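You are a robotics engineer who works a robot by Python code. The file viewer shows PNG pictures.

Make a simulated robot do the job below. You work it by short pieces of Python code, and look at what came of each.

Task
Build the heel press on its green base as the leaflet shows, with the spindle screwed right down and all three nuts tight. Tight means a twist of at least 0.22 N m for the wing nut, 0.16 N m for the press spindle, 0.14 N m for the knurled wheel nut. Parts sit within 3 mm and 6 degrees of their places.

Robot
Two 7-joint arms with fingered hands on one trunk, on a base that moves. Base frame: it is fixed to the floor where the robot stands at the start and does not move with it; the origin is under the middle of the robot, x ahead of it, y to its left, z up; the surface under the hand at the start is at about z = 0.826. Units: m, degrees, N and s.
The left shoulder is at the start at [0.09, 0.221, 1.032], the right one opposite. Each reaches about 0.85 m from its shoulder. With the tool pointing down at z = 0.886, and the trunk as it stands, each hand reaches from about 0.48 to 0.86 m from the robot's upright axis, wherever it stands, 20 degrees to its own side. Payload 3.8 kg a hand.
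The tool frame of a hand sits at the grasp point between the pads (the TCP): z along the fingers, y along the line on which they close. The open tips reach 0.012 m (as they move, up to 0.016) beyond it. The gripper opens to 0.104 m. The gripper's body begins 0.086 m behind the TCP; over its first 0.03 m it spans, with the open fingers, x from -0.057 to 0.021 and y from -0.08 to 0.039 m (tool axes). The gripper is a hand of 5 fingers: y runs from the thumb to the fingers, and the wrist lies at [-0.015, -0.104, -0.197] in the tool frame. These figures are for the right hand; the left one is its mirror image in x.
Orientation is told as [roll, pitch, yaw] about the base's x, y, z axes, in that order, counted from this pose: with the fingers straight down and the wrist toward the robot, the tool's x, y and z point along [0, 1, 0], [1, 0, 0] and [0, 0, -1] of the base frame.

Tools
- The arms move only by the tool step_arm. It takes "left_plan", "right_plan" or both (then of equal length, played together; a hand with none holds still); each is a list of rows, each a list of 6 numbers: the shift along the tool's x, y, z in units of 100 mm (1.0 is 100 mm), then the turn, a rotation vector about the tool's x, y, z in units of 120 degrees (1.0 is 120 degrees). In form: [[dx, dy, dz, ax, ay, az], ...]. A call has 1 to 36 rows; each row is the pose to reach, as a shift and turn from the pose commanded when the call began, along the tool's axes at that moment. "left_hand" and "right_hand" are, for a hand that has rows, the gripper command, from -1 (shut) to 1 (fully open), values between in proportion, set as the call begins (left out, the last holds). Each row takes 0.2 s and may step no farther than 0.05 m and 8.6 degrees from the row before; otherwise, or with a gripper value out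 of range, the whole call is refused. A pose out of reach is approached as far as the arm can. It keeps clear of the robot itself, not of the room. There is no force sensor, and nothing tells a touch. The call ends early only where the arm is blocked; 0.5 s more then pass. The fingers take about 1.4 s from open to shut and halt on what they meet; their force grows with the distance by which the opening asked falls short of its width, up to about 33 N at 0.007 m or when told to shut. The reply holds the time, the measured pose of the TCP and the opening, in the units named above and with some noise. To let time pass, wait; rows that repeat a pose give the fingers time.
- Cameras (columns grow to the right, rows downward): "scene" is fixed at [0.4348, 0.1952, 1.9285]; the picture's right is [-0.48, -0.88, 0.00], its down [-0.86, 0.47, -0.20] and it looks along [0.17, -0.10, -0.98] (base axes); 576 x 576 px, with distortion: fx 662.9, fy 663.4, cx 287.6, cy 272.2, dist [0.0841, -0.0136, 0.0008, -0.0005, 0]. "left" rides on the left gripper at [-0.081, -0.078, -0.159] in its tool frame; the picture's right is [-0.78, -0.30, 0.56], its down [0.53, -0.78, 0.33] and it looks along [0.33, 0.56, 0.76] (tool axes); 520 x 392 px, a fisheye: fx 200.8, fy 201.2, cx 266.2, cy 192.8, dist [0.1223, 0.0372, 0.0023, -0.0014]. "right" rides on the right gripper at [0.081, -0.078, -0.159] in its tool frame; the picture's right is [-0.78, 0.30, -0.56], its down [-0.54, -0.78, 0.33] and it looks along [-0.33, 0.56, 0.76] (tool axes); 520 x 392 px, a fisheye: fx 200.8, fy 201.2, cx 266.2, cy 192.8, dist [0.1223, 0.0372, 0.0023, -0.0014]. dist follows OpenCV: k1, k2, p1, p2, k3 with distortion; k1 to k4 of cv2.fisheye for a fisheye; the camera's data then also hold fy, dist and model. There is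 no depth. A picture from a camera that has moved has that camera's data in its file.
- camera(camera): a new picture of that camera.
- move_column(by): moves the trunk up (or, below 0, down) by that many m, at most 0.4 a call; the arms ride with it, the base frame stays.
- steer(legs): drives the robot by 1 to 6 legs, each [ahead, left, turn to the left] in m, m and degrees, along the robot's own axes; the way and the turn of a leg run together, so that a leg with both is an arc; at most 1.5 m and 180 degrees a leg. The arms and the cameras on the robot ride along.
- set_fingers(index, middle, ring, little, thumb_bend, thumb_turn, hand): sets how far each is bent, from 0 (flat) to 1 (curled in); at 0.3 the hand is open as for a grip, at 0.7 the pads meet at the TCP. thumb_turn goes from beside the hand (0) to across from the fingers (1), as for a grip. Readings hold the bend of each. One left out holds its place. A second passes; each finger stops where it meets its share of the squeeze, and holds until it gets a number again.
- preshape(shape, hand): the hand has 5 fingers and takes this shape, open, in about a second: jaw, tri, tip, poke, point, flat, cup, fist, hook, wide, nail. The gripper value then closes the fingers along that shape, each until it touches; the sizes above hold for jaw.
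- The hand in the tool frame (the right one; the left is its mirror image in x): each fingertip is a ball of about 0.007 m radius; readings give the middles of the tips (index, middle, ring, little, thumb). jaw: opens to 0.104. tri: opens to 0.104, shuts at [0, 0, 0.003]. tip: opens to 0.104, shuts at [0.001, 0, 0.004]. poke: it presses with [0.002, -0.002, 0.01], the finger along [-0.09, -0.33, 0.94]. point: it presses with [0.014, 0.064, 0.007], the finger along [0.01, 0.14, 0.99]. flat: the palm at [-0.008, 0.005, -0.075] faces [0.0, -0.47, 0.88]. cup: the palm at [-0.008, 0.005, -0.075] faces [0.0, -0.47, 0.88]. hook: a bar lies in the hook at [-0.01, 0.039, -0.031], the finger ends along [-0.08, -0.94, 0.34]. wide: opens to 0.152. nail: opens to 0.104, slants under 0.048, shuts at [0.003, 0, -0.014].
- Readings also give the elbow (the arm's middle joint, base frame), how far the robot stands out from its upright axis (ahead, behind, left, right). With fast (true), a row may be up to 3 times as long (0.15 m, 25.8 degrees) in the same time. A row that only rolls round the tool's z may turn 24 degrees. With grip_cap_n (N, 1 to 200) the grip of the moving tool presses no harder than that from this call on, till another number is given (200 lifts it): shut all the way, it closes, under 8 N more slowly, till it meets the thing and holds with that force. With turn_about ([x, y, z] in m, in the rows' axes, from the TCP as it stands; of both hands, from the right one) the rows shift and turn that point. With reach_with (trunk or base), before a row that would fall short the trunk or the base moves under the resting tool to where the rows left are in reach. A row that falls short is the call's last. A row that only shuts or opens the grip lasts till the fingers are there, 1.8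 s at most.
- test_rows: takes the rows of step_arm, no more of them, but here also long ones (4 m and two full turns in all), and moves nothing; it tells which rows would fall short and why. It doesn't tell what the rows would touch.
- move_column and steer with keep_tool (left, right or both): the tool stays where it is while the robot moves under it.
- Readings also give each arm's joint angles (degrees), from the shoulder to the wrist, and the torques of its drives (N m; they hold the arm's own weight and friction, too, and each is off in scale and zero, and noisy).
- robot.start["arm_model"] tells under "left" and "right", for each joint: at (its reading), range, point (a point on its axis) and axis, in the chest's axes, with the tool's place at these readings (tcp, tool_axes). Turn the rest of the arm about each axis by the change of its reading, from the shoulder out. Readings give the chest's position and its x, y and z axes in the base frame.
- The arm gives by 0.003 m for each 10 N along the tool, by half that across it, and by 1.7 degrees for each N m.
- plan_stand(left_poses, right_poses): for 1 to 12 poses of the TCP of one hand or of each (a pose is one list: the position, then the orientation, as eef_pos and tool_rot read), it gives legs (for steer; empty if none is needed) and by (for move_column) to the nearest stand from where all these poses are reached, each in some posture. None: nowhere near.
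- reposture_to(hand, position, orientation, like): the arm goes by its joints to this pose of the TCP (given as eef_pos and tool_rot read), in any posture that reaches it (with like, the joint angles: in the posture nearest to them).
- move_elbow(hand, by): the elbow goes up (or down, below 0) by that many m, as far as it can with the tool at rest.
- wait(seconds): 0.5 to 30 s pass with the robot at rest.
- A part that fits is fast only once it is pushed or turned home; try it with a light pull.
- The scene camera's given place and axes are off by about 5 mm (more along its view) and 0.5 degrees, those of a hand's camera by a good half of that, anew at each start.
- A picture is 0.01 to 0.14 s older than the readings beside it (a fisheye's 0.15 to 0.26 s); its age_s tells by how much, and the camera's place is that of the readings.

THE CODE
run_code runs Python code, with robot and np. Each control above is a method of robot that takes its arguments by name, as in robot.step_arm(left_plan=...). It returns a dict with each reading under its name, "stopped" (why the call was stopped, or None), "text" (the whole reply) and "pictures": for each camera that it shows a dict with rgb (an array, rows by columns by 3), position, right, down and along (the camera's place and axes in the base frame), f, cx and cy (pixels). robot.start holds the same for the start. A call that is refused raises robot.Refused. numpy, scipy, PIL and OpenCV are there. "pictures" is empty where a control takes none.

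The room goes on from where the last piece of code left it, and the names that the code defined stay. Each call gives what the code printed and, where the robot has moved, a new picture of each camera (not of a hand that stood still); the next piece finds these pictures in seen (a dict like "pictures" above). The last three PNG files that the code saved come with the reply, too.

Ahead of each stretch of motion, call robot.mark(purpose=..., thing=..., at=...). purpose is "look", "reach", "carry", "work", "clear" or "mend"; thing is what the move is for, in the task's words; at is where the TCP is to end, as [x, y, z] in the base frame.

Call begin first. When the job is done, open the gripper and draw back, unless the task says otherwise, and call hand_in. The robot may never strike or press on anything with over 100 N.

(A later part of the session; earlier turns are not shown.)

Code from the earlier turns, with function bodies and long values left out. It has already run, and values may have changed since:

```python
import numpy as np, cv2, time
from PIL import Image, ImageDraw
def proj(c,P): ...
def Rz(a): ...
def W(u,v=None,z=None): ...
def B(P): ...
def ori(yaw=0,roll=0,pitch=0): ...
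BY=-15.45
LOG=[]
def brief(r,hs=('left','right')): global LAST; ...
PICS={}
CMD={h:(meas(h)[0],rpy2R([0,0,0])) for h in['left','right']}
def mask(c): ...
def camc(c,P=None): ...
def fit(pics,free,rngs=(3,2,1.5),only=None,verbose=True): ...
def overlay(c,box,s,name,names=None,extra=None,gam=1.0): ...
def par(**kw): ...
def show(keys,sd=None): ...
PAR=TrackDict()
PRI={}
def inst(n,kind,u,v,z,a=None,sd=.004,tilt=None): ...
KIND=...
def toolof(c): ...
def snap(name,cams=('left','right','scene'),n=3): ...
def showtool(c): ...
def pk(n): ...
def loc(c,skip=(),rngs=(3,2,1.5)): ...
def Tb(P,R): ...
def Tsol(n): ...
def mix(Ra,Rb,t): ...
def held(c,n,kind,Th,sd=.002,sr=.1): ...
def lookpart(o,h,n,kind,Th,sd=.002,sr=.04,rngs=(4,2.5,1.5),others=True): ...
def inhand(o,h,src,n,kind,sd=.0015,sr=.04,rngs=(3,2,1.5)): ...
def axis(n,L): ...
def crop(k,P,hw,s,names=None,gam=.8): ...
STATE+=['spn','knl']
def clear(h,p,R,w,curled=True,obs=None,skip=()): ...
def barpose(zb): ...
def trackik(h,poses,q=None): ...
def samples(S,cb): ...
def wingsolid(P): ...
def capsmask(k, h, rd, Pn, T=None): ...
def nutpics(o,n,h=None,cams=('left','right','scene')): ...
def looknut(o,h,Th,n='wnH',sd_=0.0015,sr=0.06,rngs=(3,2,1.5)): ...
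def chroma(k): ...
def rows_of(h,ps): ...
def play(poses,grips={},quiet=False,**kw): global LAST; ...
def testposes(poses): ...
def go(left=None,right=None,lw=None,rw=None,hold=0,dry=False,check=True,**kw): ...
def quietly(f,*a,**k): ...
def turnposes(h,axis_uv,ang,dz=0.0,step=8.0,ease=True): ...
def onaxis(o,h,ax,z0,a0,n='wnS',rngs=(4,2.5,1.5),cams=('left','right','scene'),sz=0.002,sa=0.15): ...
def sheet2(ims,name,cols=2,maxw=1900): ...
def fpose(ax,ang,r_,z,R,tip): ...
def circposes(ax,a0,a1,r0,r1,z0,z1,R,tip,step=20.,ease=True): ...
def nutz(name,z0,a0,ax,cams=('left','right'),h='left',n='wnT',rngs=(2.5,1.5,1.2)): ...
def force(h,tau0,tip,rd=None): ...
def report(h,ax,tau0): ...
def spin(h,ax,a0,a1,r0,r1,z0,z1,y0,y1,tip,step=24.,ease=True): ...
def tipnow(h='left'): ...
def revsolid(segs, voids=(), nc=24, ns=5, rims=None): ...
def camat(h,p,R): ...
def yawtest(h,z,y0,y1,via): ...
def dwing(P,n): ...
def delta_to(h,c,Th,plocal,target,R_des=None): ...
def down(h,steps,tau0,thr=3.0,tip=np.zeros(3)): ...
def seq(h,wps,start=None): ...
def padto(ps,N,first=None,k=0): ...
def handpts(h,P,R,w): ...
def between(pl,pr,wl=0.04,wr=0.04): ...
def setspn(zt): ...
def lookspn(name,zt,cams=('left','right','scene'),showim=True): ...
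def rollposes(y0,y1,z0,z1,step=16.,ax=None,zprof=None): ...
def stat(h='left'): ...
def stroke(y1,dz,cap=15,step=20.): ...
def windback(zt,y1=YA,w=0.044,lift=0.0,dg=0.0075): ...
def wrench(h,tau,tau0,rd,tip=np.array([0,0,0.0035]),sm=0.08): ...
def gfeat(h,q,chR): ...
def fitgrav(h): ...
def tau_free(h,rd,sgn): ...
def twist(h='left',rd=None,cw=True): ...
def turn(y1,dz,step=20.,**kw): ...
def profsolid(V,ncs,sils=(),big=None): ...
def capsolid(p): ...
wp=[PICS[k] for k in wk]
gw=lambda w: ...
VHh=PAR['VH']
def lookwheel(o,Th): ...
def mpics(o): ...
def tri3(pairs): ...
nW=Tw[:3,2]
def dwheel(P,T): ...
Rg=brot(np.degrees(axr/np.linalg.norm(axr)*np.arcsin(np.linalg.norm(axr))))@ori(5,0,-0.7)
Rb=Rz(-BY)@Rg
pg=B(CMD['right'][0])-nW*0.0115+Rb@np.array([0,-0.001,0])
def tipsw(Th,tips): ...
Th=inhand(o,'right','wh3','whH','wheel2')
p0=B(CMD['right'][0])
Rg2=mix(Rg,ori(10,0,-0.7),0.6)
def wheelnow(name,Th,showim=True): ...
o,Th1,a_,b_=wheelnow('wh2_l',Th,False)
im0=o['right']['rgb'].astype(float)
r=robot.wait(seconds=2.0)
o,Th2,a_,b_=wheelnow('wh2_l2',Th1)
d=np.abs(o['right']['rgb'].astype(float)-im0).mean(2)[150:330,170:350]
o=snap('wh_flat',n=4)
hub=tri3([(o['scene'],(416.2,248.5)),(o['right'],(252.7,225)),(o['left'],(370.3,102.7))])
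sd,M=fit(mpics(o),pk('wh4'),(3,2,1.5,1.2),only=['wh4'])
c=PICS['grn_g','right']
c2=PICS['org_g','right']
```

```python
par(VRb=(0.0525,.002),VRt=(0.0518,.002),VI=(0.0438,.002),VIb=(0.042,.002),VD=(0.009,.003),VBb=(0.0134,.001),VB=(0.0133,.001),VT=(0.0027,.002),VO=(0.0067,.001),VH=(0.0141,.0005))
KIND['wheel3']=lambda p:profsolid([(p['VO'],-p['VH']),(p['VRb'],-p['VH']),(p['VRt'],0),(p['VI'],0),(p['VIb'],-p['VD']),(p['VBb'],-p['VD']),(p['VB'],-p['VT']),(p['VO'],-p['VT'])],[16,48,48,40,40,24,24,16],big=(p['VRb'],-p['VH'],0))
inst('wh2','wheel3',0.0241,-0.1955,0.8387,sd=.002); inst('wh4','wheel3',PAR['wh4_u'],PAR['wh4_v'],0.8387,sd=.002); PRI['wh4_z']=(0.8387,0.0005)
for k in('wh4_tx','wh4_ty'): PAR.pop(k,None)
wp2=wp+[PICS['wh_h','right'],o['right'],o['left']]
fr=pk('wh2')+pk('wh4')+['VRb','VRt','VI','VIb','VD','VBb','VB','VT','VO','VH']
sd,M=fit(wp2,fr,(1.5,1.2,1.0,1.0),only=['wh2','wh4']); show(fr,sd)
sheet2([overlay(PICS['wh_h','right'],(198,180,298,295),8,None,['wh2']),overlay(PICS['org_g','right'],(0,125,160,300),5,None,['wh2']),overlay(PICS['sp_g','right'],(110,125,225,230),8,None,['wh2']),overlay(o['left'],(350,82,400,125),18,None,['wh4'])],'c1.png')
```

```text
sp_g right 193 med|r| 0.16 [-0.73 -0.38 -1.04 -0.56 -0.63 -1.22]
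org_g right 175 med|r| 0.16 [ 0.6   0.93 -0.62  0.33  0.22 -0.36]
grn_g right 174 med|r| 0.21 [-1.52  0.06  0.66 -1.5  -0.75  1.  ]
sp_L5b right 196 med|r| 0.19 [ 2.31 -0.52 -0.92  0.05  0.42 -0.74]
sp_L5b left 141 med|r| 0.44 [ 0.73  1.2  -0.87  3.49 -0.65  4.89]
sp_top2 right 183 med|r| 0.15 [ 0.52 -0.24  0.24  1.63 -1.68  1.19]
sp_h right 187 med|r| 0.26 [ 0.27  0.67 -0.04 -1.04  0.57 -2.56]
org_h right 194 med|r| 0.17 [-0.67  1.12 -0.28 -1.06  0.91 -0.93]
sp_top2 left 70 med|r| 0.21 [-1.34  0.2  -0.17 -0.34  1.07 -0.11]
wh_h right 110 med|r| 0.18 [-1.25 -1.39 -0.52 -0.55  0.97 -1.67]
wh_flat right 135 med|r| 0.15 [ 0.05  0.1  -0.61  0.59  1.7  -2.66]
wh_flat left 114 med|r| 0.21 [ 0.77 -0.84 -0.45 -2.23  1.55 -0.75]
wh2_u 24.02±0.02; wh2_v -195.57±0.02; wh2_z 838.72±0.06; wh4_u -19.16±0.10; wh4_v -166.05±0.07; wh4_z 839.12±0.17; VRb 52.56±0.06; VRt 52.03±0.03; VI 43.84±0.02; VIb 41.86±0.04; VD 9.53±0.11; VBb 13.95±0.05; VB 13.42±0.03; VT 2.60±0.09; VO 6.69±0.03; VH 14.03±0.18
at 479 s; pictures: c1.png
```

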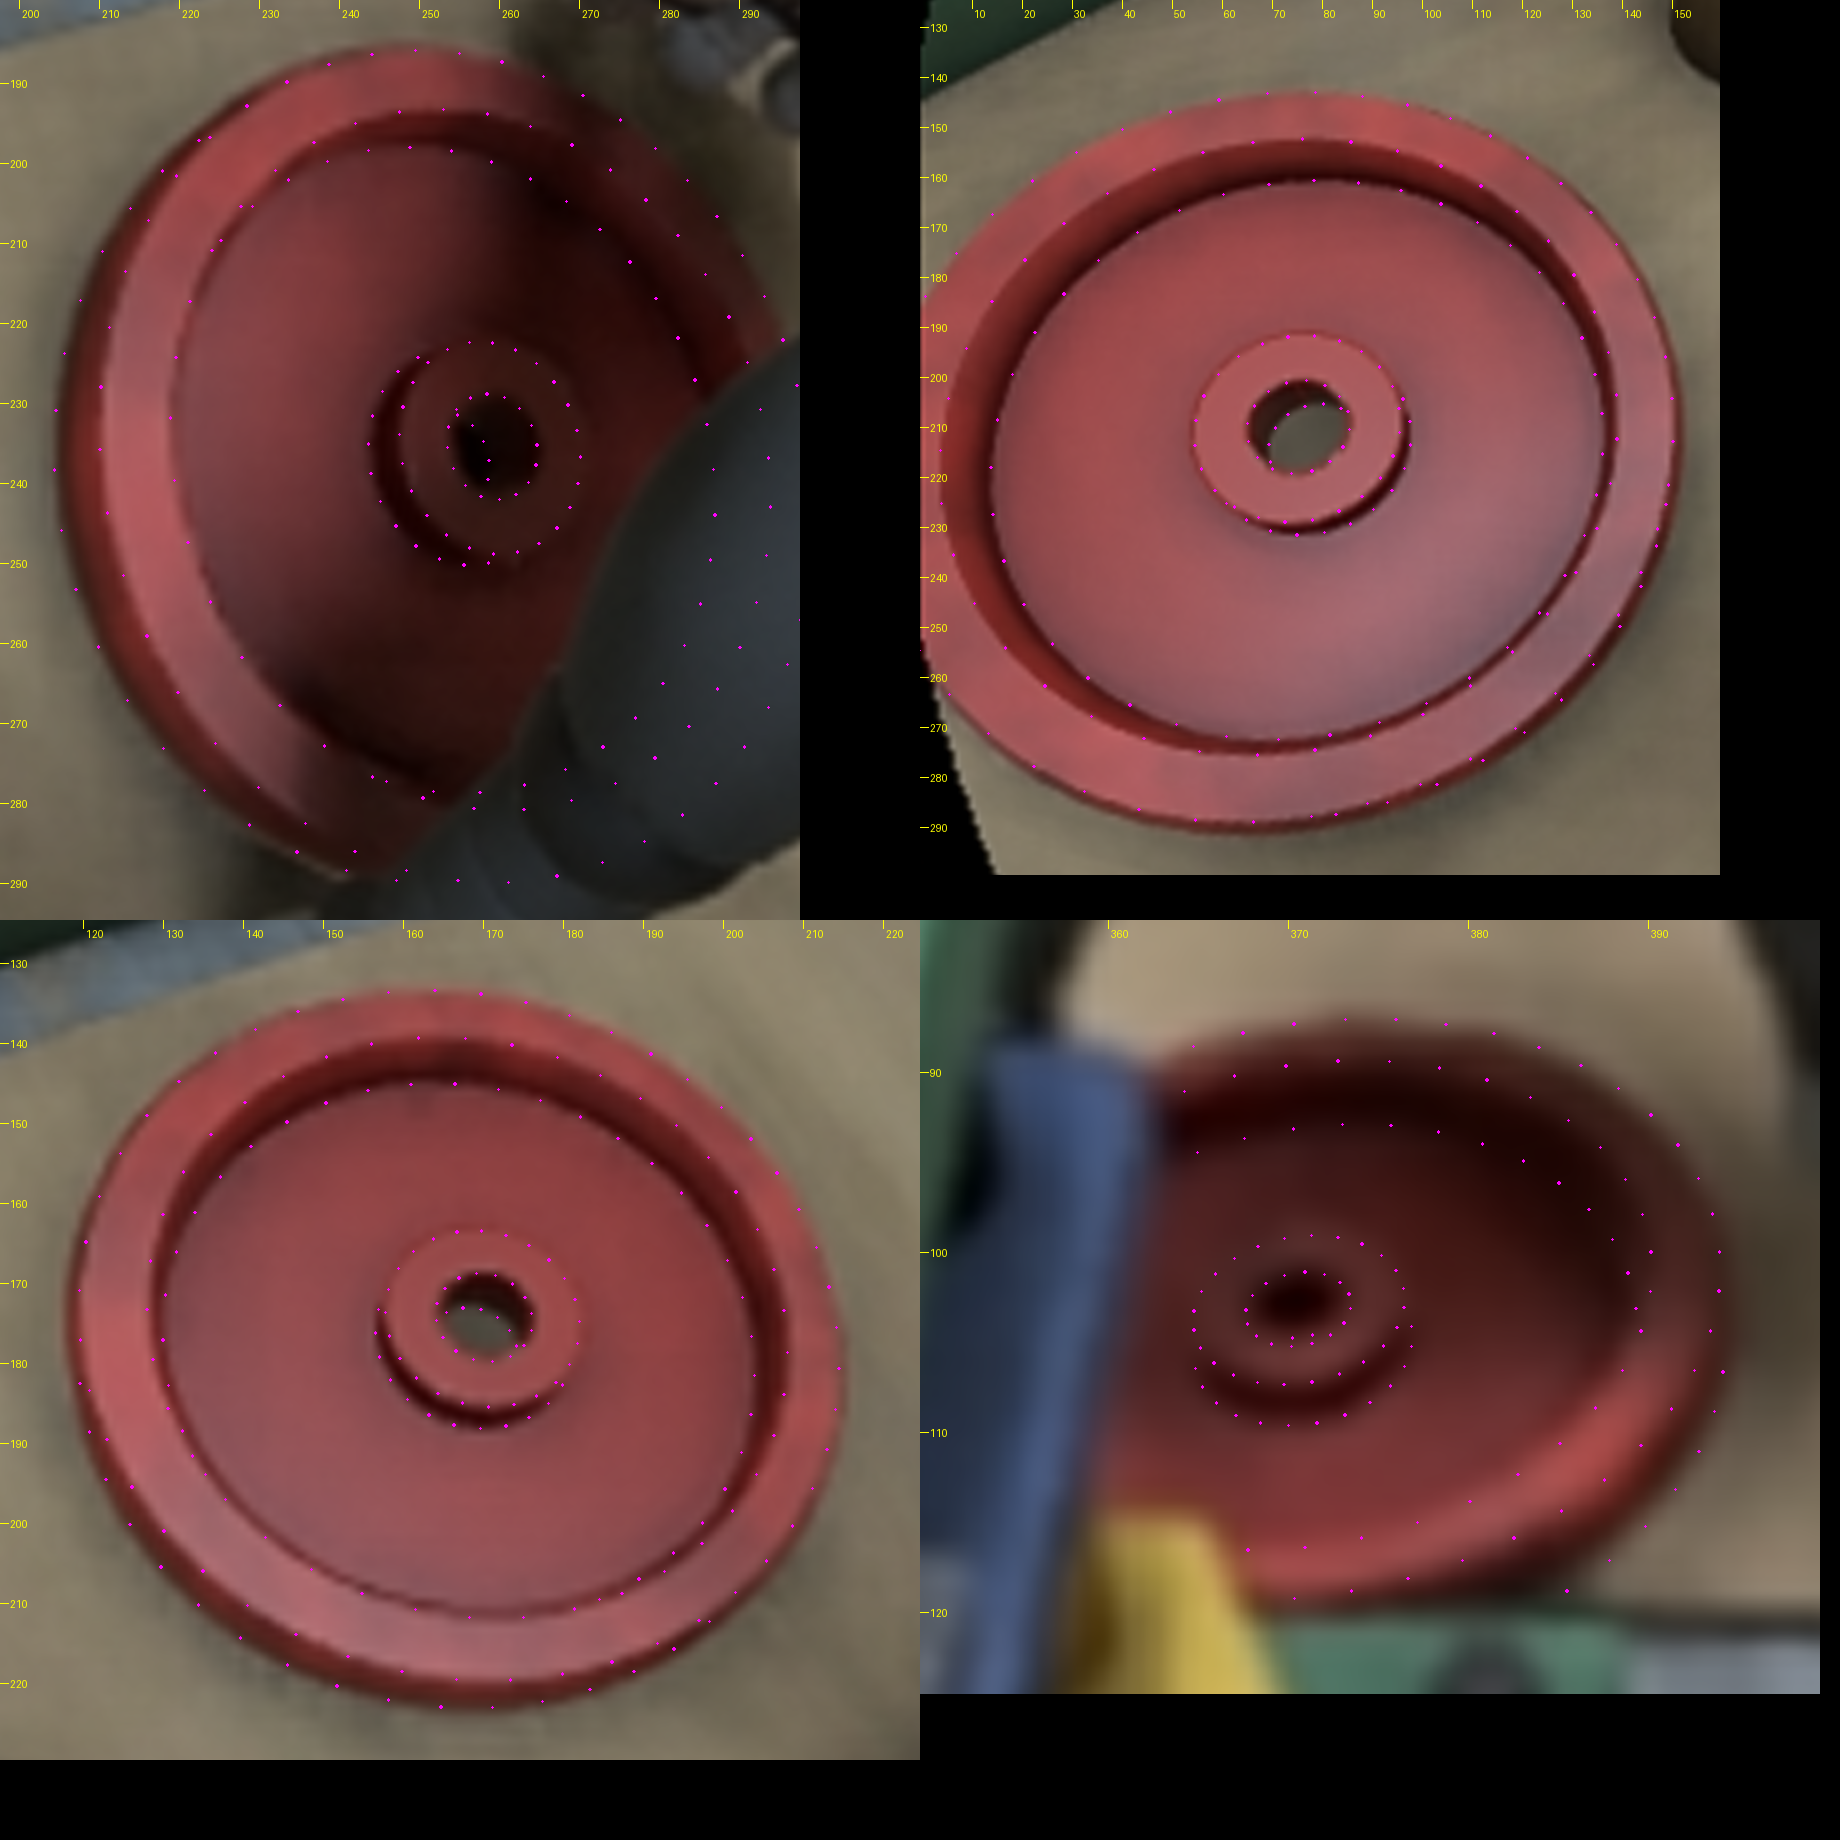

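```python
for l in LOG:
    for h in('left','right'):
        if l.get(h+'_shape') in('nail','tip'): print(l['t'],h,l[h+'_shape'],l[h+'_eef_pos'],l[h+'_width'],np.round(np.array(l[h+'_fingertips'])*1000,1).tolist())
print(set((h,l.get(h+'_shape')) for l in LOG for h in('left','right')))
prev={}
for l in LOG:
    for h in('left','right'):
        if h+'_width' in l:
            w=l[h+'_width']
            if h in prev and prev[h]-w>0.006 and l[h+'_eef_pos'][2]<0.9: print(l['t'],h,l[h+'_shape'],'z',l[h+'_eef_pos'][2],'w',w,np.round(np.array(l[h+'_fingertips'])[[0,1,4]]*1000,1).tolist())
            prev[h]=w
```

```text
-58.8], [24.7, -4.2, -66.0], [37.1, -4.4, -69.3], [-0.7, -7.8, 1.2]]
13.4 left tip [0.6985, 0.3141, 0.8672] 0.0129 [[-0.7, 8.0, 2.0], [9.2, -2.2, -58.8], [24.7, -4.2, -66.0], [37.1, -4.4, -69.3], [-0.7, -7.8, 1.0]]
15.1 left tip [0.6987, 0.3199, 0.8667] 0.0798 [[-0.5, 47.4, 3.7], [9.4, -4.1, -46.7], [25.6, -5.5, -57.2], [35.7, -7.9, -62.1], [-0.1, -48.5, 3.2]]
18.7 left tip [0.6939, 0.2976, 0.8615] 0.0758 [[0.0, 44.8, 3.5], [9.4, -4.1, -46.7], [25.2, -7.8, -56.0], [35.7, -7.9, -62.1], [0.3, -45.6, 3.1]]
19.7 left tip [0.6959, 0.2977, 0.8384] 0.0758 [[0.0, 44.8, 3.5], [9.4, -4.1, -46.7], [25.2, -7.8, -56.0], [35.7, -7.9, -62.1], [0.3, -45.6, 3.1]]
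21.6 left tip [0.6956, 0.2977, 0.8383] 0.0529 [[0.3, 31.9, 2.8], [8.7, -3.6, -54.2], [25.0, -7.7, -61.5], [36.5, -8.1, -66.3], [0.2, -35.9, 2.5]]
22.8 left tip [0.695, 0.2982, 0.8509] 0.0526 [[0.3, 31.9, 2.8], [8.3, -1.8, -59.2], [25.7, -4.3, -65.8], [37.3, -6.1, -71.1], [0.2, -35.9, 2.5]]
26.2 left tip [0.6234, 0.0278, 0.8725] 0.0522 [[0.3, 31.9, 2.8], [8.3, -1.8, -59.2], [25.7, -4.3, -65.8], [37.3, -6.1, -71.1], [0.2, -35.9, 2.5]]
27.4 left tip [0.622, 0.0294, 0.8547] 0.0521 [[0.3, 31.9, 2.8], [8.3, -1.8, -59.2], [25.7, -4.3, -65.8], [37.3, -6.1, -71.1], [-1.0, -35.8, 3.5]]
29.1 left tip [0.6219, 0.0297, 0.8543] 0.0733 [[-0.2, 42.1, 3.8], [8.4, -3.2, -46.7], [25.3, -7.4, -54.1], [37.0, -7.8, -63.1], [0.0, -44.8, 3.0]]
32.6 left tip [0.79, 0.2859, 0.8586] 0.0727 [[-0.2, 42.1, 3.8], [8.4, -3.2, -46.7], [25.3, -7.4, -54.1], [35.4, -8.5, -62.6], [0.4, -43.5, 3.0]]
34.0 left tip [0.7904, 0.2842, 0.8403] 0.0727 [[-0.2, 42.1, 3.8], [8.4, -3.2, -46.7], [25.3, -7.4, -54.1], [35.4, -8.5, -62.6], [0.4, -43.5, 3.0]]
35.7 left tip [0.7904, 0.2841, 0.8402] 0.0533 [[-0.3, 33.3, 4.1], [9.6, -4.0, -53.9], [25.9, -7.7, -60.7], [36.5, -6.3, -67.7], [0.1, -34.3, 3.5]]
39.7 left tip [0.6195, 0.0339, 0.8737] 0.0528 [[-0.3, 33.3, 4.1], [8.8, -1.7, -59.7], [24.4, -3.3, -65.1], [36.8, -6.2, -71.8], [-1.1, -34.7, 3.4]]
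40.9 left tip [0.6209, 0.0309, 0.8552] 0.0528 [[-0.3, 33.3, 4.1], [8.8, -1.7, -59.7], [24.4, -3.3, -65.1], [36.8, -6.2, -71.8], [-1.1, -34.7, 3.4]]
42.6 left tip [0.6208, 0.0311, 0.8554] 0.0723 [[0.7, 43.3, 3.5], [8.9, -4.2, -46.2], [24.8, -5.3, -57.4], [36.9, -8.1, -63.4], [-0.7, -43.9, 2.2]]
45.6 left tip [0.6084, 0.333, 0.8584] 0.0723 [[0.7, 43.3, 3.5], [8.9, -4.2, -46.2], [25.5, -7.0, -55.2], [36.9, -7.4, -62.3], [-0.7, -43.9, 2.2]]
46.5 left tip [0.6106, 0.3324, 0.8382] 0.0723 [[0.7, 43.3, 3.5], [8.9, -4.2, -46.2], [25.5, -7.0, -55.2], [36.9, -7.4, -62.3], [-0.7, -43.9, 2.2]]
48.2 left tip [0.6106, 0.3322, 0.8385] 0.0532 [[0.0, 33.0, 3.7], [9.1, -3.7, -53.7], [24.7, -6.4, -61.9], [36.0, -6.9, -67.4], [-0.1, -35.9, 2.7]]
51.8 left tip [0.6218, 0.0293, 0.8718] 0.0524 [[0.0, 33.0, 3.7], [9.6, -2.4, -58.5], [25.2, -5.5, -65.1], [37.0, -5.9, -71.8], [-0.1, -35.9, 2.7]]
53.5 left tip [0.6228, 0.0303, 0.8615] 0.0524 [[-0.6, 31.8, 4.4], [9.6, -2.4, -58.5], [25.2, -5.5, -65.1], [37.0, -5.9, -71.8], [-0.1, -35.9, 2.7]]
55.2 left tip [0.623, 0.0304, 0.861] 0.0718 [[0.3, 42.6, 3.9], [9.1, -2.6, -46.2], [24.6, -7.2, -55.9], [37.5, -7.3, -62.4], [0.2, -43.1, 3.9]]
56.1 left tip [0.623, 0.0304, 0.861] 0.0718 [[0.3, 42.6, 3.9], [9.1, -2.6, -46.2], [24.9, -5.9, -54.9], [36.0, -7.9, -61.8], [0.2, -43.1, 3.9]]
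59.8 left tip [0.7217, 0.2296, 0.9229] 0.0719 [[0.3, 42.6, 3.9], [9.1, -2.6, -46.2], [24.9, -5.9, -54.9], [36.0, -7.9, -61.8], [0.2, -43.1, 3.9]]
61.0 left tip [0.7217, 0.2297, 0.9229] 0.0719 [[0.3, 42.6, 3.9], [9.1, -2.6, -46.2], [24.9, -5.9, -54.9], [36.0, -7.9, -61.8], [0.2, -43.1, 3.9]]
62.1 left tip [0.7215, 0.2297, 0.9231] 0.0719 [[0.3, 42.6, 3.9], [9.1, -2.6, -46.2], [24.9, -5.9, -54.9], [36.0, -7.9, -61.8], [0.2, -43.1, 3.9]]
63.4 left tip [0.7219, 0.2296, 0.9229] 0.0719 [[0.3, 42.6, 3.9], [9.1, -2.6, -46.2], [24.9, -5.9, -54.9], [36.0, -7.9, -61.8], [0.2, -43.1, 3.9]]
64.5 left tip [0.7216, 0.2296, 0.923] 0.0719 [[0.3, 42.6, 3.9], [9.1, -2.6, -46.2], [24.9, -5.9, -54.9], [36.0, -7.9, -61.8], [0.2, -43.1, 3.9]]
66.1 left tip [0.7216, 0.2297, 0.9229] 0.0719 [[0.3, 42.6, 3.9], [9.1, -2.6, -46.2], [24.9, -5.9, -54.9], [36.0, -7.9, -61.8], [0.2, -43.1, 3.9]]
67.6 left tip [0.7218, 0.2296, 0.923] 0.0719 [[0.3, 42.6, 3.9], [9.1, -2.6, -46.2], [24.9, -5.9, -54.9], [36.0, -7.9, -61.8], [0.2, -43.1, 3.9]]
68.7 left tip [0.7219, 0.2296, 0.9228] 0.0719 [[0.3, 42.6, 3.9], [9.1, -2.6, -46.2], [24.9, -5.9, -54.9], [36.0, -7.9, -61.8], [0.2, -43.1, 3.9]]
73.0 left tip [0.722, 0.2291, 0.9232] 0.0719 [[0.3, 42.6, 3.9], [9.1, -2.6, -46.2], [24.9, -5.9, -54.9], [36.0, -7.9, -61.8], [0.2, -43.1, 3.9]]
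74.8 left tip [0.7219, 0.2286, 0.9233] 0.0719 [[0.3, 42.6, 3.9], [9.1, -2.6, -46.2], [24.9, -5.9, -54.9], [36.0, -7.9, -61.8], [0.2, -43.1, 3.9]]
77.7 left tip [0.7219, 0.2286, 0.9233] 0.0719 [[0.3, 42.6, 3.9], [9.1, -2.6, -46.2], [24.9, -5.9, -54.9], [36.0, -7.9, -61.8], [0.2, -43.1, 3.9]]
79.5 left tip [0.7218, 0.2286, 0.9233] 0.0719 [[0.3, 42.6, 3.9], [9.1, -2.6, -46.2], [24.9, -5.9, -54.9], [36.0, -7.9, -61.8], [0.2, -43.1, 3.9]]
81.9 left tip [0.7217, 0.2286, 0.9234] 0.0719 [[0.3, 42.6, 3.9], [9.1, -2.6, -46.2], [24.9, -5.9, -54.9], [36.0, -7.9, -61.8], [0.2, -43.1, 3.9]]
84.0 left tip [0.7222, 0.2299, 0.9217] 0.0719 [[0.3, 42.6, 3.9], [9.1, -2.6, -46.2], [24.9, -5.9, -54.9], [36.0, -7.9, -61.8], [0.2, -43.1, 3.9]]
{('right', 'wide'), ('right', 'jaw'), ('left', 'jaw'), ('left', 'tip'), ('left', 'poke'), ('right', 'tri'), ('left', 'tri')}
5.1 left tip z 0.8862 w 0.082 [[0.1, 46.5, 4.1], [9.2, -3.6, -47.6], [0.6, -48.2, 2.8]]
6.8 left tip z 0.839 w 0.0523 [[-0.1, 32.0, 4.1], [9.0, -3.3, -54.2], [-0.2, -35.3, 2.8]]
21.6 left tip z 0.8383 w 0.0529 [[0.3, 31.9, 2.8], [8.7, -3.6, -54.2], [0.2, -35.9, 2.5]]
35.7 left tip z 0.8402 w 0.0533 [[-0.3, 33.3, 4.1], [9.6, -4.0, -53.9], [0.1, -34.3, 3.5]]
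48.2 left tip z 0.8385 w 0.0532 [[0.0, 33.0, 3.7], [9.1, -3.7, -53.7], [-0.1, -35.9, 2.7]]
96.0 left tri z 0.8739 w 0.036 [[-7.5, 25.2, 4.3], [9.6, 25.3, 4.7], [0.1, -25.1, 3.6]]
98.1 left tri z 0.8741 w 0.0156 [[-9.0, 11.0, 3.8], [9.1, 11.2, 3.2], [-0.3, -21.3, 1.9]]
115.0 left tri z 0.8737 w 0.0147 [[-8.9, 10.3, 4.8], [8.8, 9.9, 4.1], [-0.6, -21.6, 3.1]]
130.9 right tri z 0.8584 w 0.0589 [[8.7, 36.3, 3.7], [-8.9, 36.5, 4.1], [-0.4, -38.4, 3.3]]
134.1 right tri z 0.8378 w 0.038 [[9.5, 26.9, 4.4], [-9.7, 25.4, 3.2], [1.1, -28.9, 3.3]]
151.0 right tri z 0.8973 w 0.0519 [[7.9, 32.8, 4.2], [-9.3, 32.4, 4.3], [0.0, -34.3, 3.1]]
154.6 right tri z 0.8769 w 0.0304 [[8.1, 21.6, 4.3], [-8.1, 20.6, 4.5], [-0.7, -24.9, 2.8]]
169.4 right tri z 0.8378 w 0.0364 [[8.7, 25.2, 4.5], [-8.9, 24.0, 4.4], [-0.5, -26.6, 2.4]]
171.1 right tri z 0.8381 w 0.0143 [[9.0, 12.9, 5.0], [-7.6, 12.4, 4.8], [-0.3, -18.4, 3.9]]
185.7 left tri z 0.8693 w 0.0116 [[-9.4, 9.3, 4.9], [7.9, 13.2, 3.6], [0.1, -16.9, 2.5]]
198.3 left tri z 0.8683 w 0.0107 [[-8.6, 11.4, 5.0], [6.7, 10.4, 4.1], [0.6, -18.0, 3.3]]
214.4 right tri z 0.842 w 0.0315 [[9.3, 22.6, 3.8], [-9.5, 22.5, 3.7], [0.3, -26.3, 2.7]]
230.7 left tri z 0.839 w 0.0147 [[-9.2, 13.8, 3.5], [8.4, 14.4, 3.7], [-0.5, -18.5, 4.2]]
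247.1 left tri z 0.8394 w 0.0165 [[-9.5, 13.7, 4.7], [9.3, 14.0, 4.5], [0.5, -20.7, 3.3]]
263.2 left tri z 0.8383 w 0.0101 [[-8.6, 12.3, 4.2], [9.2, 12.2, 3.7], [0.8, -14.2, 3.1]]
321.7 left tri z 0.855 w 0.0326 [[-8.2, 22.4, 4.5], [8.4, 21.8, 4.1], [0.2, -24.7, 3.2]]
325.3 left tri z 0.8382 w 0.0124 [[-7.2, 13.8, 3.9], [9.1, 12.3, 4.0], [-0.2, -15.9, 2.6]]
378.1 right tri z 0.8997 w 0.048 [[8.2, 31.5, 4.6], [-8.0, 31.1, 3.3], [0.5, -32.5, 3.6]]
381.1 right tri z 0.887 w 0.023 [[8.9, 16.4, 3.6], [-9.1, 17.4, 3.3], [-0.7, -21.1, 3.3]]
459.4 right wide z 0.8427 w 0.1218 [[5.9, 66.6, -1.8], [-11.1, 68.6, -1.8], [-0.1, -67.6, -3.7]]
461.7 right wide z 0.8389 w 0.1009 [[5.7, 55.9, 3.1], [-11.6, 56.9, 3.6], [-0.6, -60.6, 1.0]]
475.5 right wide z 0.8415 w 0.1026 [[6.9, 60.3, 2.6], [-11.0, 56.7, 3.8], [0.0, -61.1, 0.8]]
477.1 right wide z 0.8625 w 0.0922 [[4.4, 47.2, 6.7], [-11.8, 50.8, 4.2], [-1.2, -52.4, 2.7]]
at 479 s; pictures: none, as the robot has not moved
```

```python
WH=np.array([PAR['wh4_u'],PAR['wh4_v'],0.8387]); PAR['wh4_z']=0.8387; VHh=PAR['VH']
STATE[:]=[x for x in STATE if x!='wh4']+['wh4']
Tw=Tsol('wh4').copy()
Rn_=ori(25,0,0); Rb=Rz(-BY)@Rn_
robot.mark(purpose="mend", thing="red wheel", at=list(W(np.r_[WH[:2],0.838])))
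r=robot.preshape(shape='nail',hand='right'); brief(r,['right']); print(LAST['right_fingertips'])
ph=np.r_[(WH-Rb@np.array([0.002,0,0]))[:2],0.852]
print(sorted(clear('right',ph-[0,0,0.014],Rn_,0.037).items(),key=lambda t:t[1][0])[:6])
go(right=[(ph+[0,0,0.008],mix(CMD['right'][1],Rn_,0.7),0.004,0.004),(ph,Rn_,0.003)],rw=0.037,hold=2); print(LAST['right_fingertips'],LAST['right_joint torques'])
o=snap('wh3_h'); loc(o['right'],skip=('wh4',)); quietly(loc,o['left'],skip=('wh4',))
for k in pk('wh4'): PRI[k]=(PAR[k],0.001)
PRI['wh4_z']=(0.8387,0.0003)
sd,M=fit(mpics(o),pk('wh4'),(2,1.5,1.2),only=['wh4']); show(pk('wh4'),sd)
Tw=Tsol('wh4').copy(); Tt=np.linalg.inv(Tb(*toolof(o['right'])))@Tw; print(np.round(Tt[:3,3]*1000,1),tipsw(Tt,o['right']['tips']))
sheet2([crop(o['right'],WH,45,10,names=['wh4']),crop(o['left'],WH,30,15,names=[])],'c1.png')
```

```text
t 480.0 stopped None
right [-0.0342 -0.1686  0.8624] [ 3.4  -1.1   7.95] w 0.0975 q [ 106.   45. -115.  125. -137.   70.  -79.] el [-0.14 -0.52  1.17]
[[-0.0003, 0.0592, 0.0013], [-0.0086, -0.0026, -0.0456], [-0.0251, -0.0083, -0.0523], [-0.036, -0.0087, -0.0572], [-0.0004, -0.06, 0.0017]]
[('whl', (-8.0, 'thumb')), ('board', (2.6, 'fing')), ('base', (28.4, 'fing')), ('yel', (31.8, 'fing')), ('blue', (32.7, 'fing')), ('bkR', (40.6, 'fing'))]
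t 482.3 stopped None
right [-0.0175 -0.1681  0.852 ] [ 0.    0.2  25.35] w 0.037 q [ 110.   47. -119.  120. -134.   56.  -98.] el [-0.15 -0.53  1.17]
  err mm [ 0.8 -0.2  0. ] deg [-0.09  0.18  0.35]
[[0.0017, 0.0262, -0.014], [-0.0087, -0.0035, -0.0464], [-0.0247, -0.0072, -0.055], [-0.0359, -0.0085, -0.0623], [0.0013, -0.0263, -0.0151]] [14.27, -0.45, 6.76, -0.09, -0.63, -0.02, -0.05]
wh3_h right 304 med|r| 0.23 [ 0.43 -1.39 -0.15 -0.68  0.11 -2.  ]
wh3_h right tool [ -16.7 -168.3  852.6] [-0.02  0.18 25.44] | read [ -17.5 -168.1  852. ] | cmd [ -18.3 -167.9  852. ] [ 0.  0. 25.]
wh3_h left 111 med|r| 0.26 [ 0.84 -1.05 -0.25 -2.47  1.48 -0.49]
wh3_h right 134 med|r| 0.18 [ 0.43 -1.39 -0.15 -0.68  0.11 -2.  ]
wh3_h scene 87 med|r| 0.16 [0 0 0 0 0 0]
wh4_u -19.19±0.07; wh4_v -166.09±0.05; wh4_z 839.03±0.14
[ 3.1 -1.3 13.6] [[27.6, 27.5], [12.0, 60.0], [28.4, 68.6], [39.6, 75.9], [25.0, 28.7]]
at 482 s; pictures: scene, right, c1.png
```

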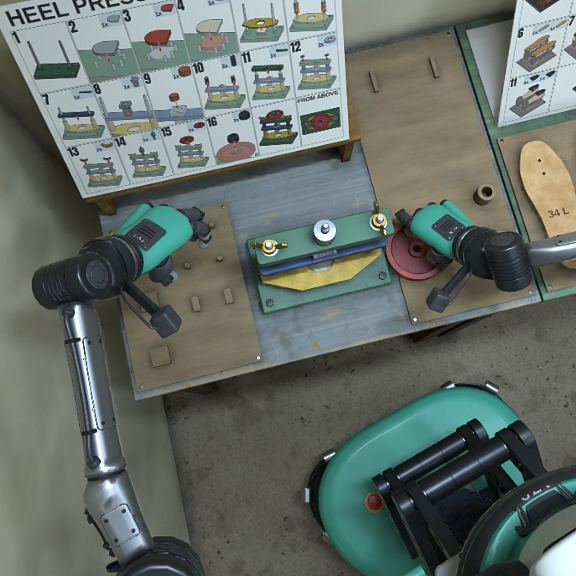

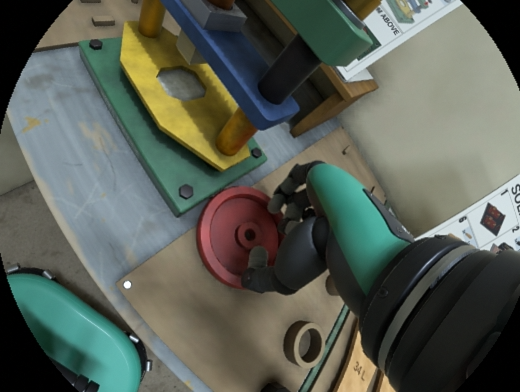

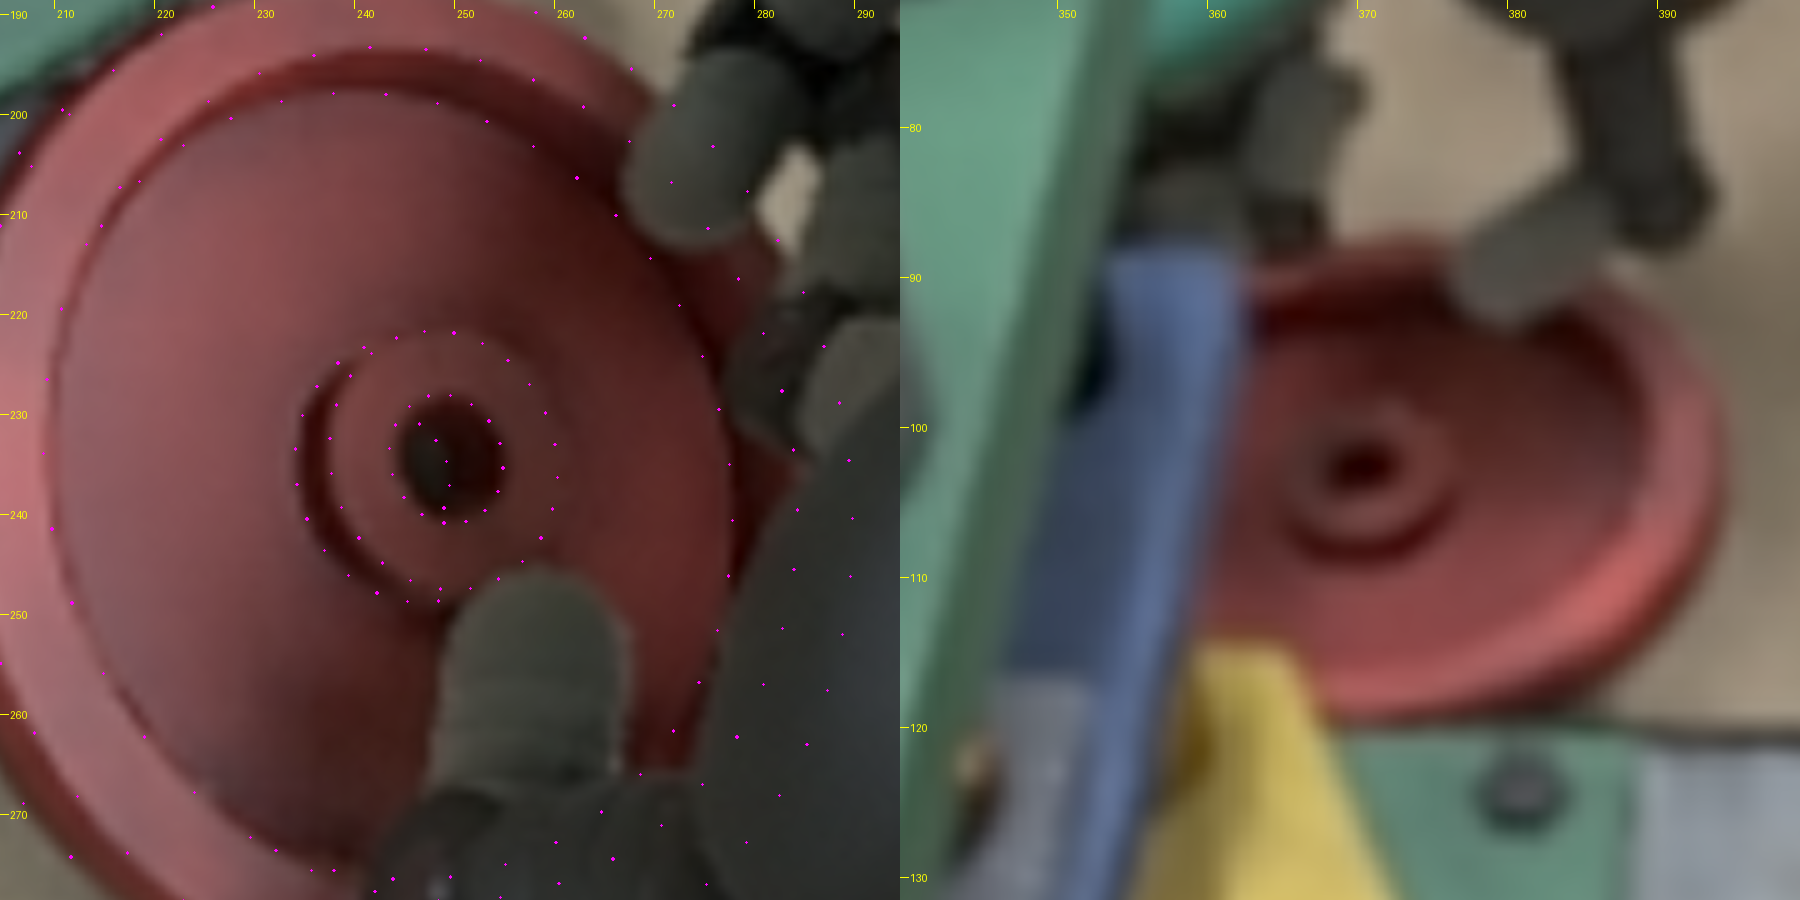

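```python
Pt,Rt=toolof(o['right']); Rtb=Rz(-BY)@Rt; org=B(Pt)+Rtb@np.array([0.001,0,0])
def rect2(kc,org,ex,ez,w=0.075,h0=-0.02,h1=0.065,s=6000):
    xs=np.arange(-w,w,1/s); zs=np.arange(h1,h0,-1/s); X,Zz=np.meshgrid(xs,zs)
    P=W(org+X[...,None]*ex+Zz[...,None]*ez); uv=proj(kc,P).astype(np.float32)
    im=cv2.remap(kc['rgb'].astype(np.float32),uv[...,0],uv[...,1],cv2.INTER_CUBIC); im=Image.fromarray((255*(np.clip(im,0,255)/255)**0.6).astype(np.uint8)); d=ImageDraw.Draw(im)
    for x in np.arange(-70,71,10):
        d.text(((x/1000+w)*s+2,2),str(x),fill='yellow')
        for z in np.arange(-10,61,10): d.ellipse([(x/1000+w)*s-1,(h1-z/1000)*s-1,(x/1000+w)*s+1,(h1-z/1000)*s+1],fill='yellow')
    for z in np.arange(-10,61,10): d.text((2,(h1-z/1000)*s-5),str(z),fill='yellow')
    return im
ims=[rect2(camc(o[c]),org,Rtb[:,1],-Rtb[:,2]) for c in('left','right','scene')]
for c in('left','right','scene'): d=Rtb.T@(B(camc(o[c])['position'])-org); print(c,np.round(d/np.linalg.norm(d),2))
sheet2(ims+[overlay(o['right'],(235,150,330,305),6,None,[],gam=0.6)],'c1.png')
```

```text
left [ 0.72  0.16 -0.68]
right [ 0.4  -0.39 -0.83]
scene [ 0.3  -0.07 -0.95]
at 482 s; pictures: c1.png
```

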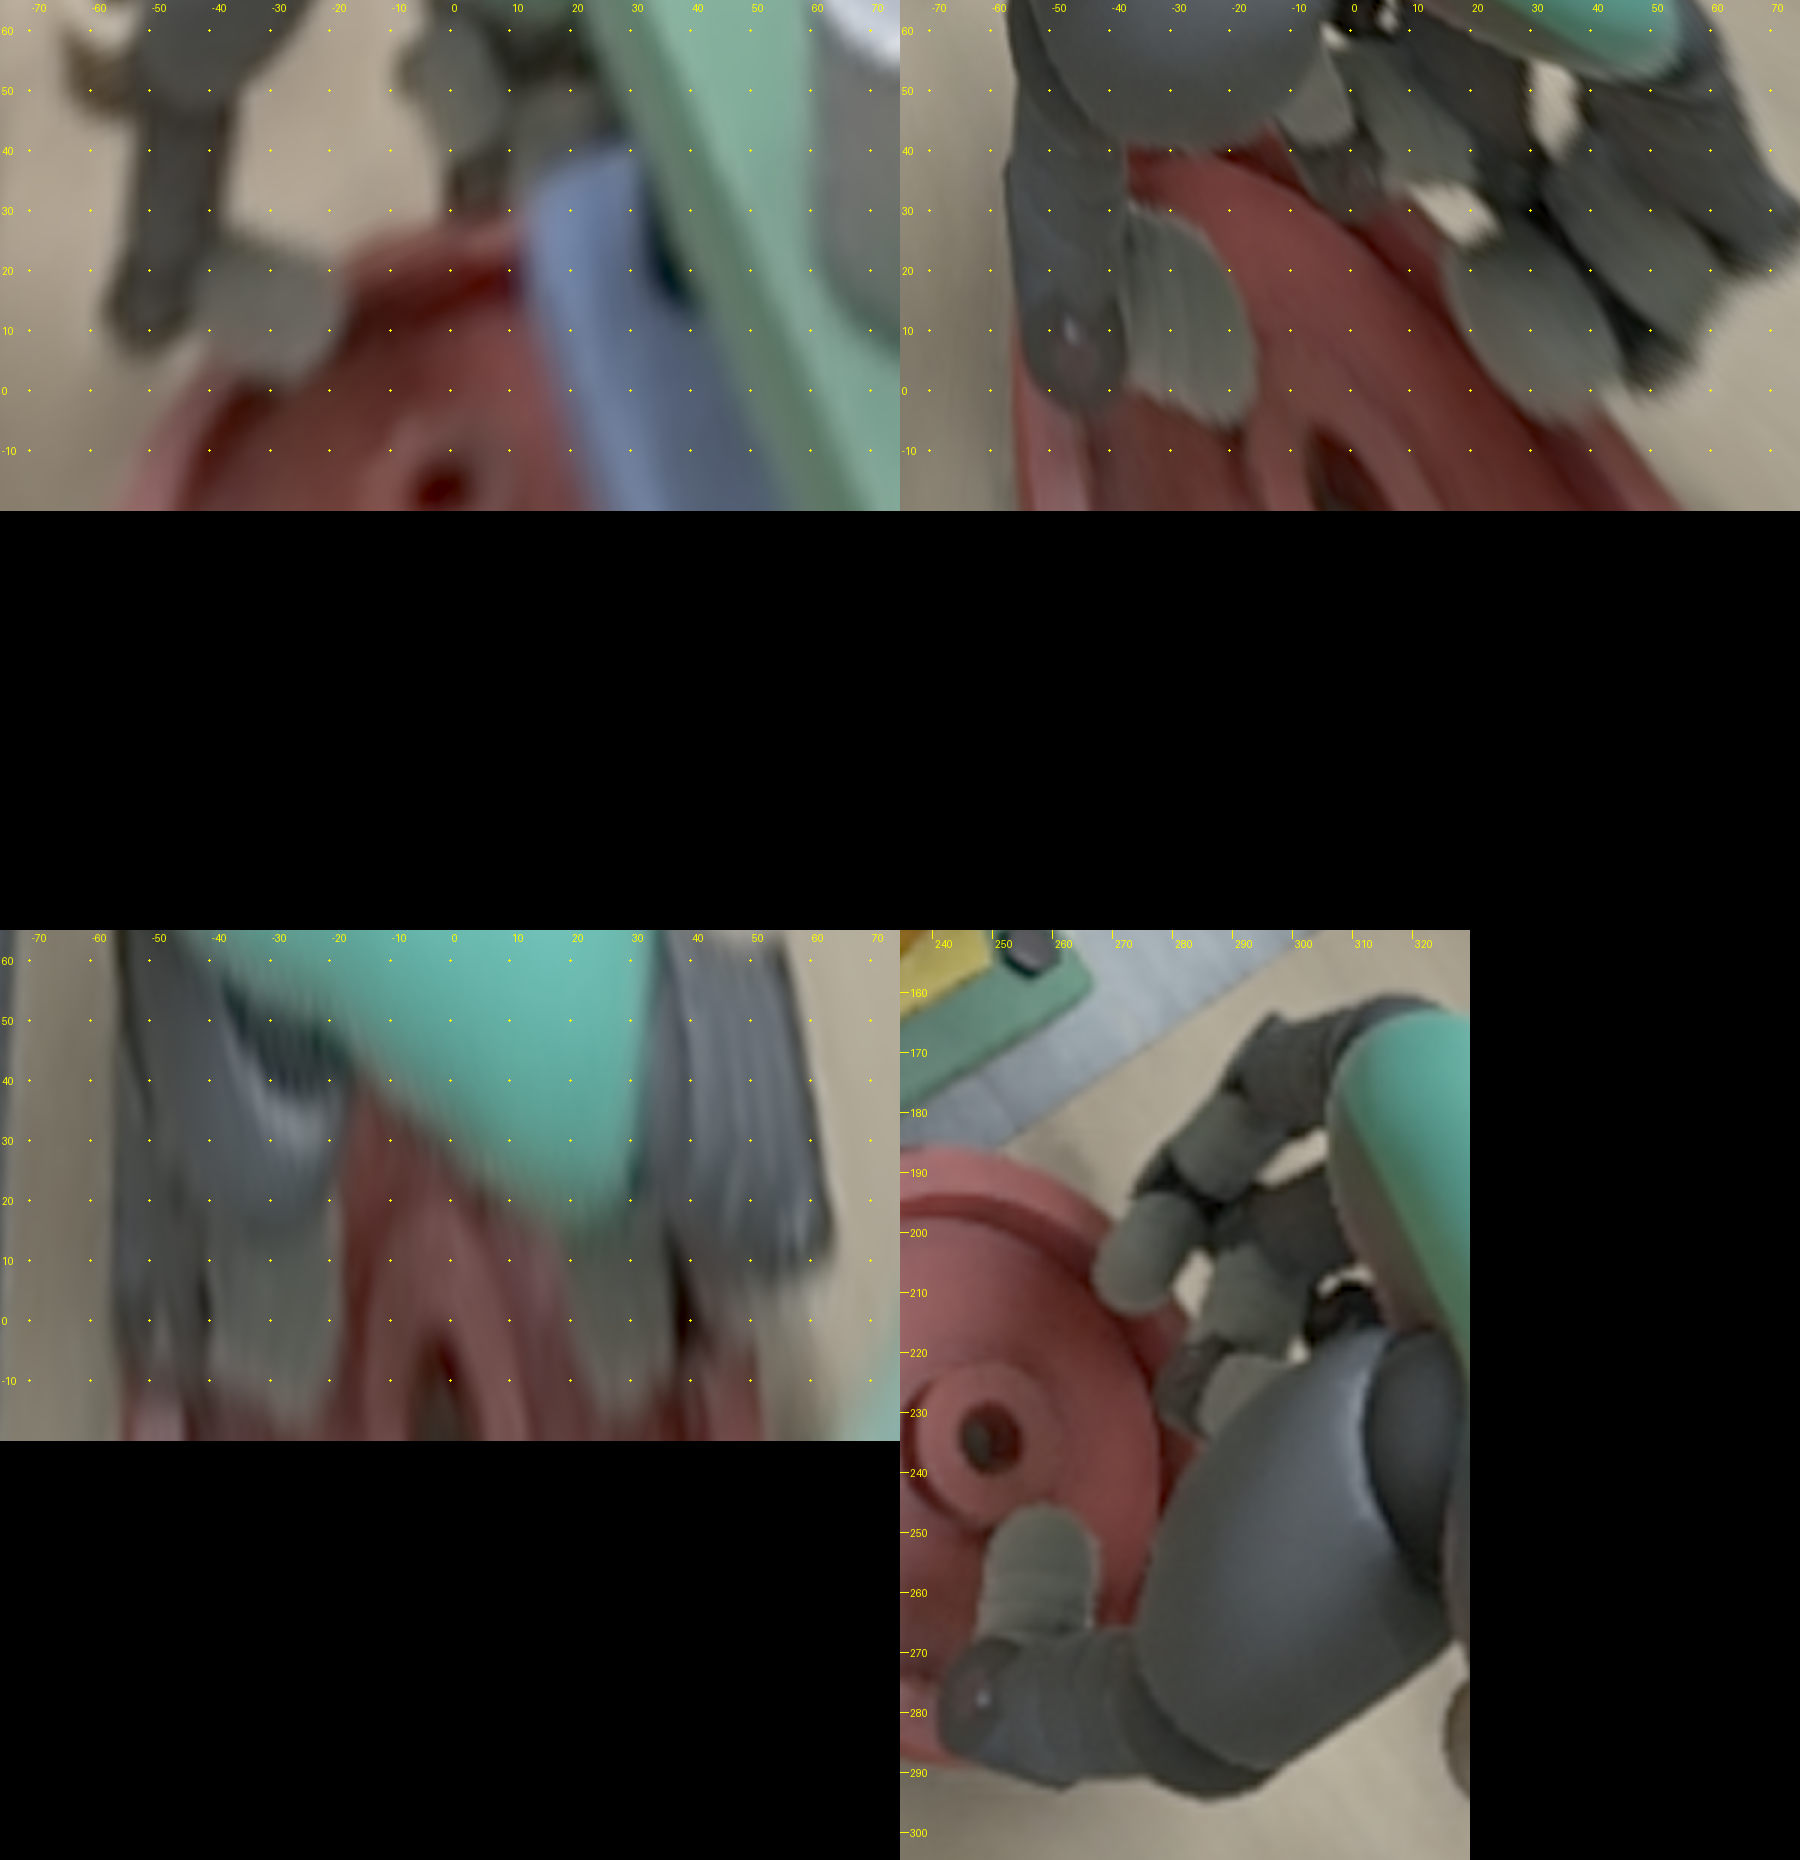

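```python
pg=B(CMD['right'][0])+Rtb@np.array([0.0012,-0.0013,0]); pg[2]=0.8285
go(right=[(pg,Rn_,0.007)],hold=2,quiet=True); stat('right'); tauN=np.array(LAST['right_joint torques'])
def wheelfix(name):
    o=snap(name); quietly(loc,o['right'],skip=('wh4',)); quietly(loc,o['left'],skip=('wh4',))
    for k in pk('wh4'): PRI[k]=(PAR[k],0.001)
    PRI['wh4_z']=(0.8387,0.0003)
    sd,M=quietly(fit,mpics(o),pk('wh4'),(2,1.5,1.2),only=['wh4']); show(pk('wh4'),sd); showtool(o['right'])
    Tt=np.linalg.inv(Tb(*toolof(o['right'])))@Tsol('wh4'); print(np.round(Tt[:3,3]*1000,1),tipsw(Tt,o['right']['tips']))
    sheet2([crop(o['right'],WH,45,10,names=['wh4']),crop(o['left'],WH,30,15,names=[])],'c1.png'); return o,Tt
o,Tt=wheelfix('wh3_d')
```

```text
t 483.8 err [1.7 0.2 2. ] z 830.5 yaw 25.4 w 0.037 tau [13.57, -0.36, 5.5, -0.09, -0.2, -0.14, -0.16] tips [[1.7, 26.2, -14.0], [-8.7, -3.5, -46.4], [1.3, -26.3, -15.1]]
wh4_u -19.35±0.08; wh4_v -166.12±0.06; wh4_z 839.05±0.16
wh3_d right tool [ -18.8 -167.5  829.4] [ 0.02  0.35 25.36] | read [ -18.3 -167.2  830.5] | cmd [ -20.  -167.3  828.5] [ 0.  0. 25.]
[ 1.5  0.1 -9.6] [[26.2, 4.2], [10.7, 36.8], [27.1, 45.4], [38.3, 52.7], [26.3, 5.6]]
at 484 s; pictures: scene, right, c1.png
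```

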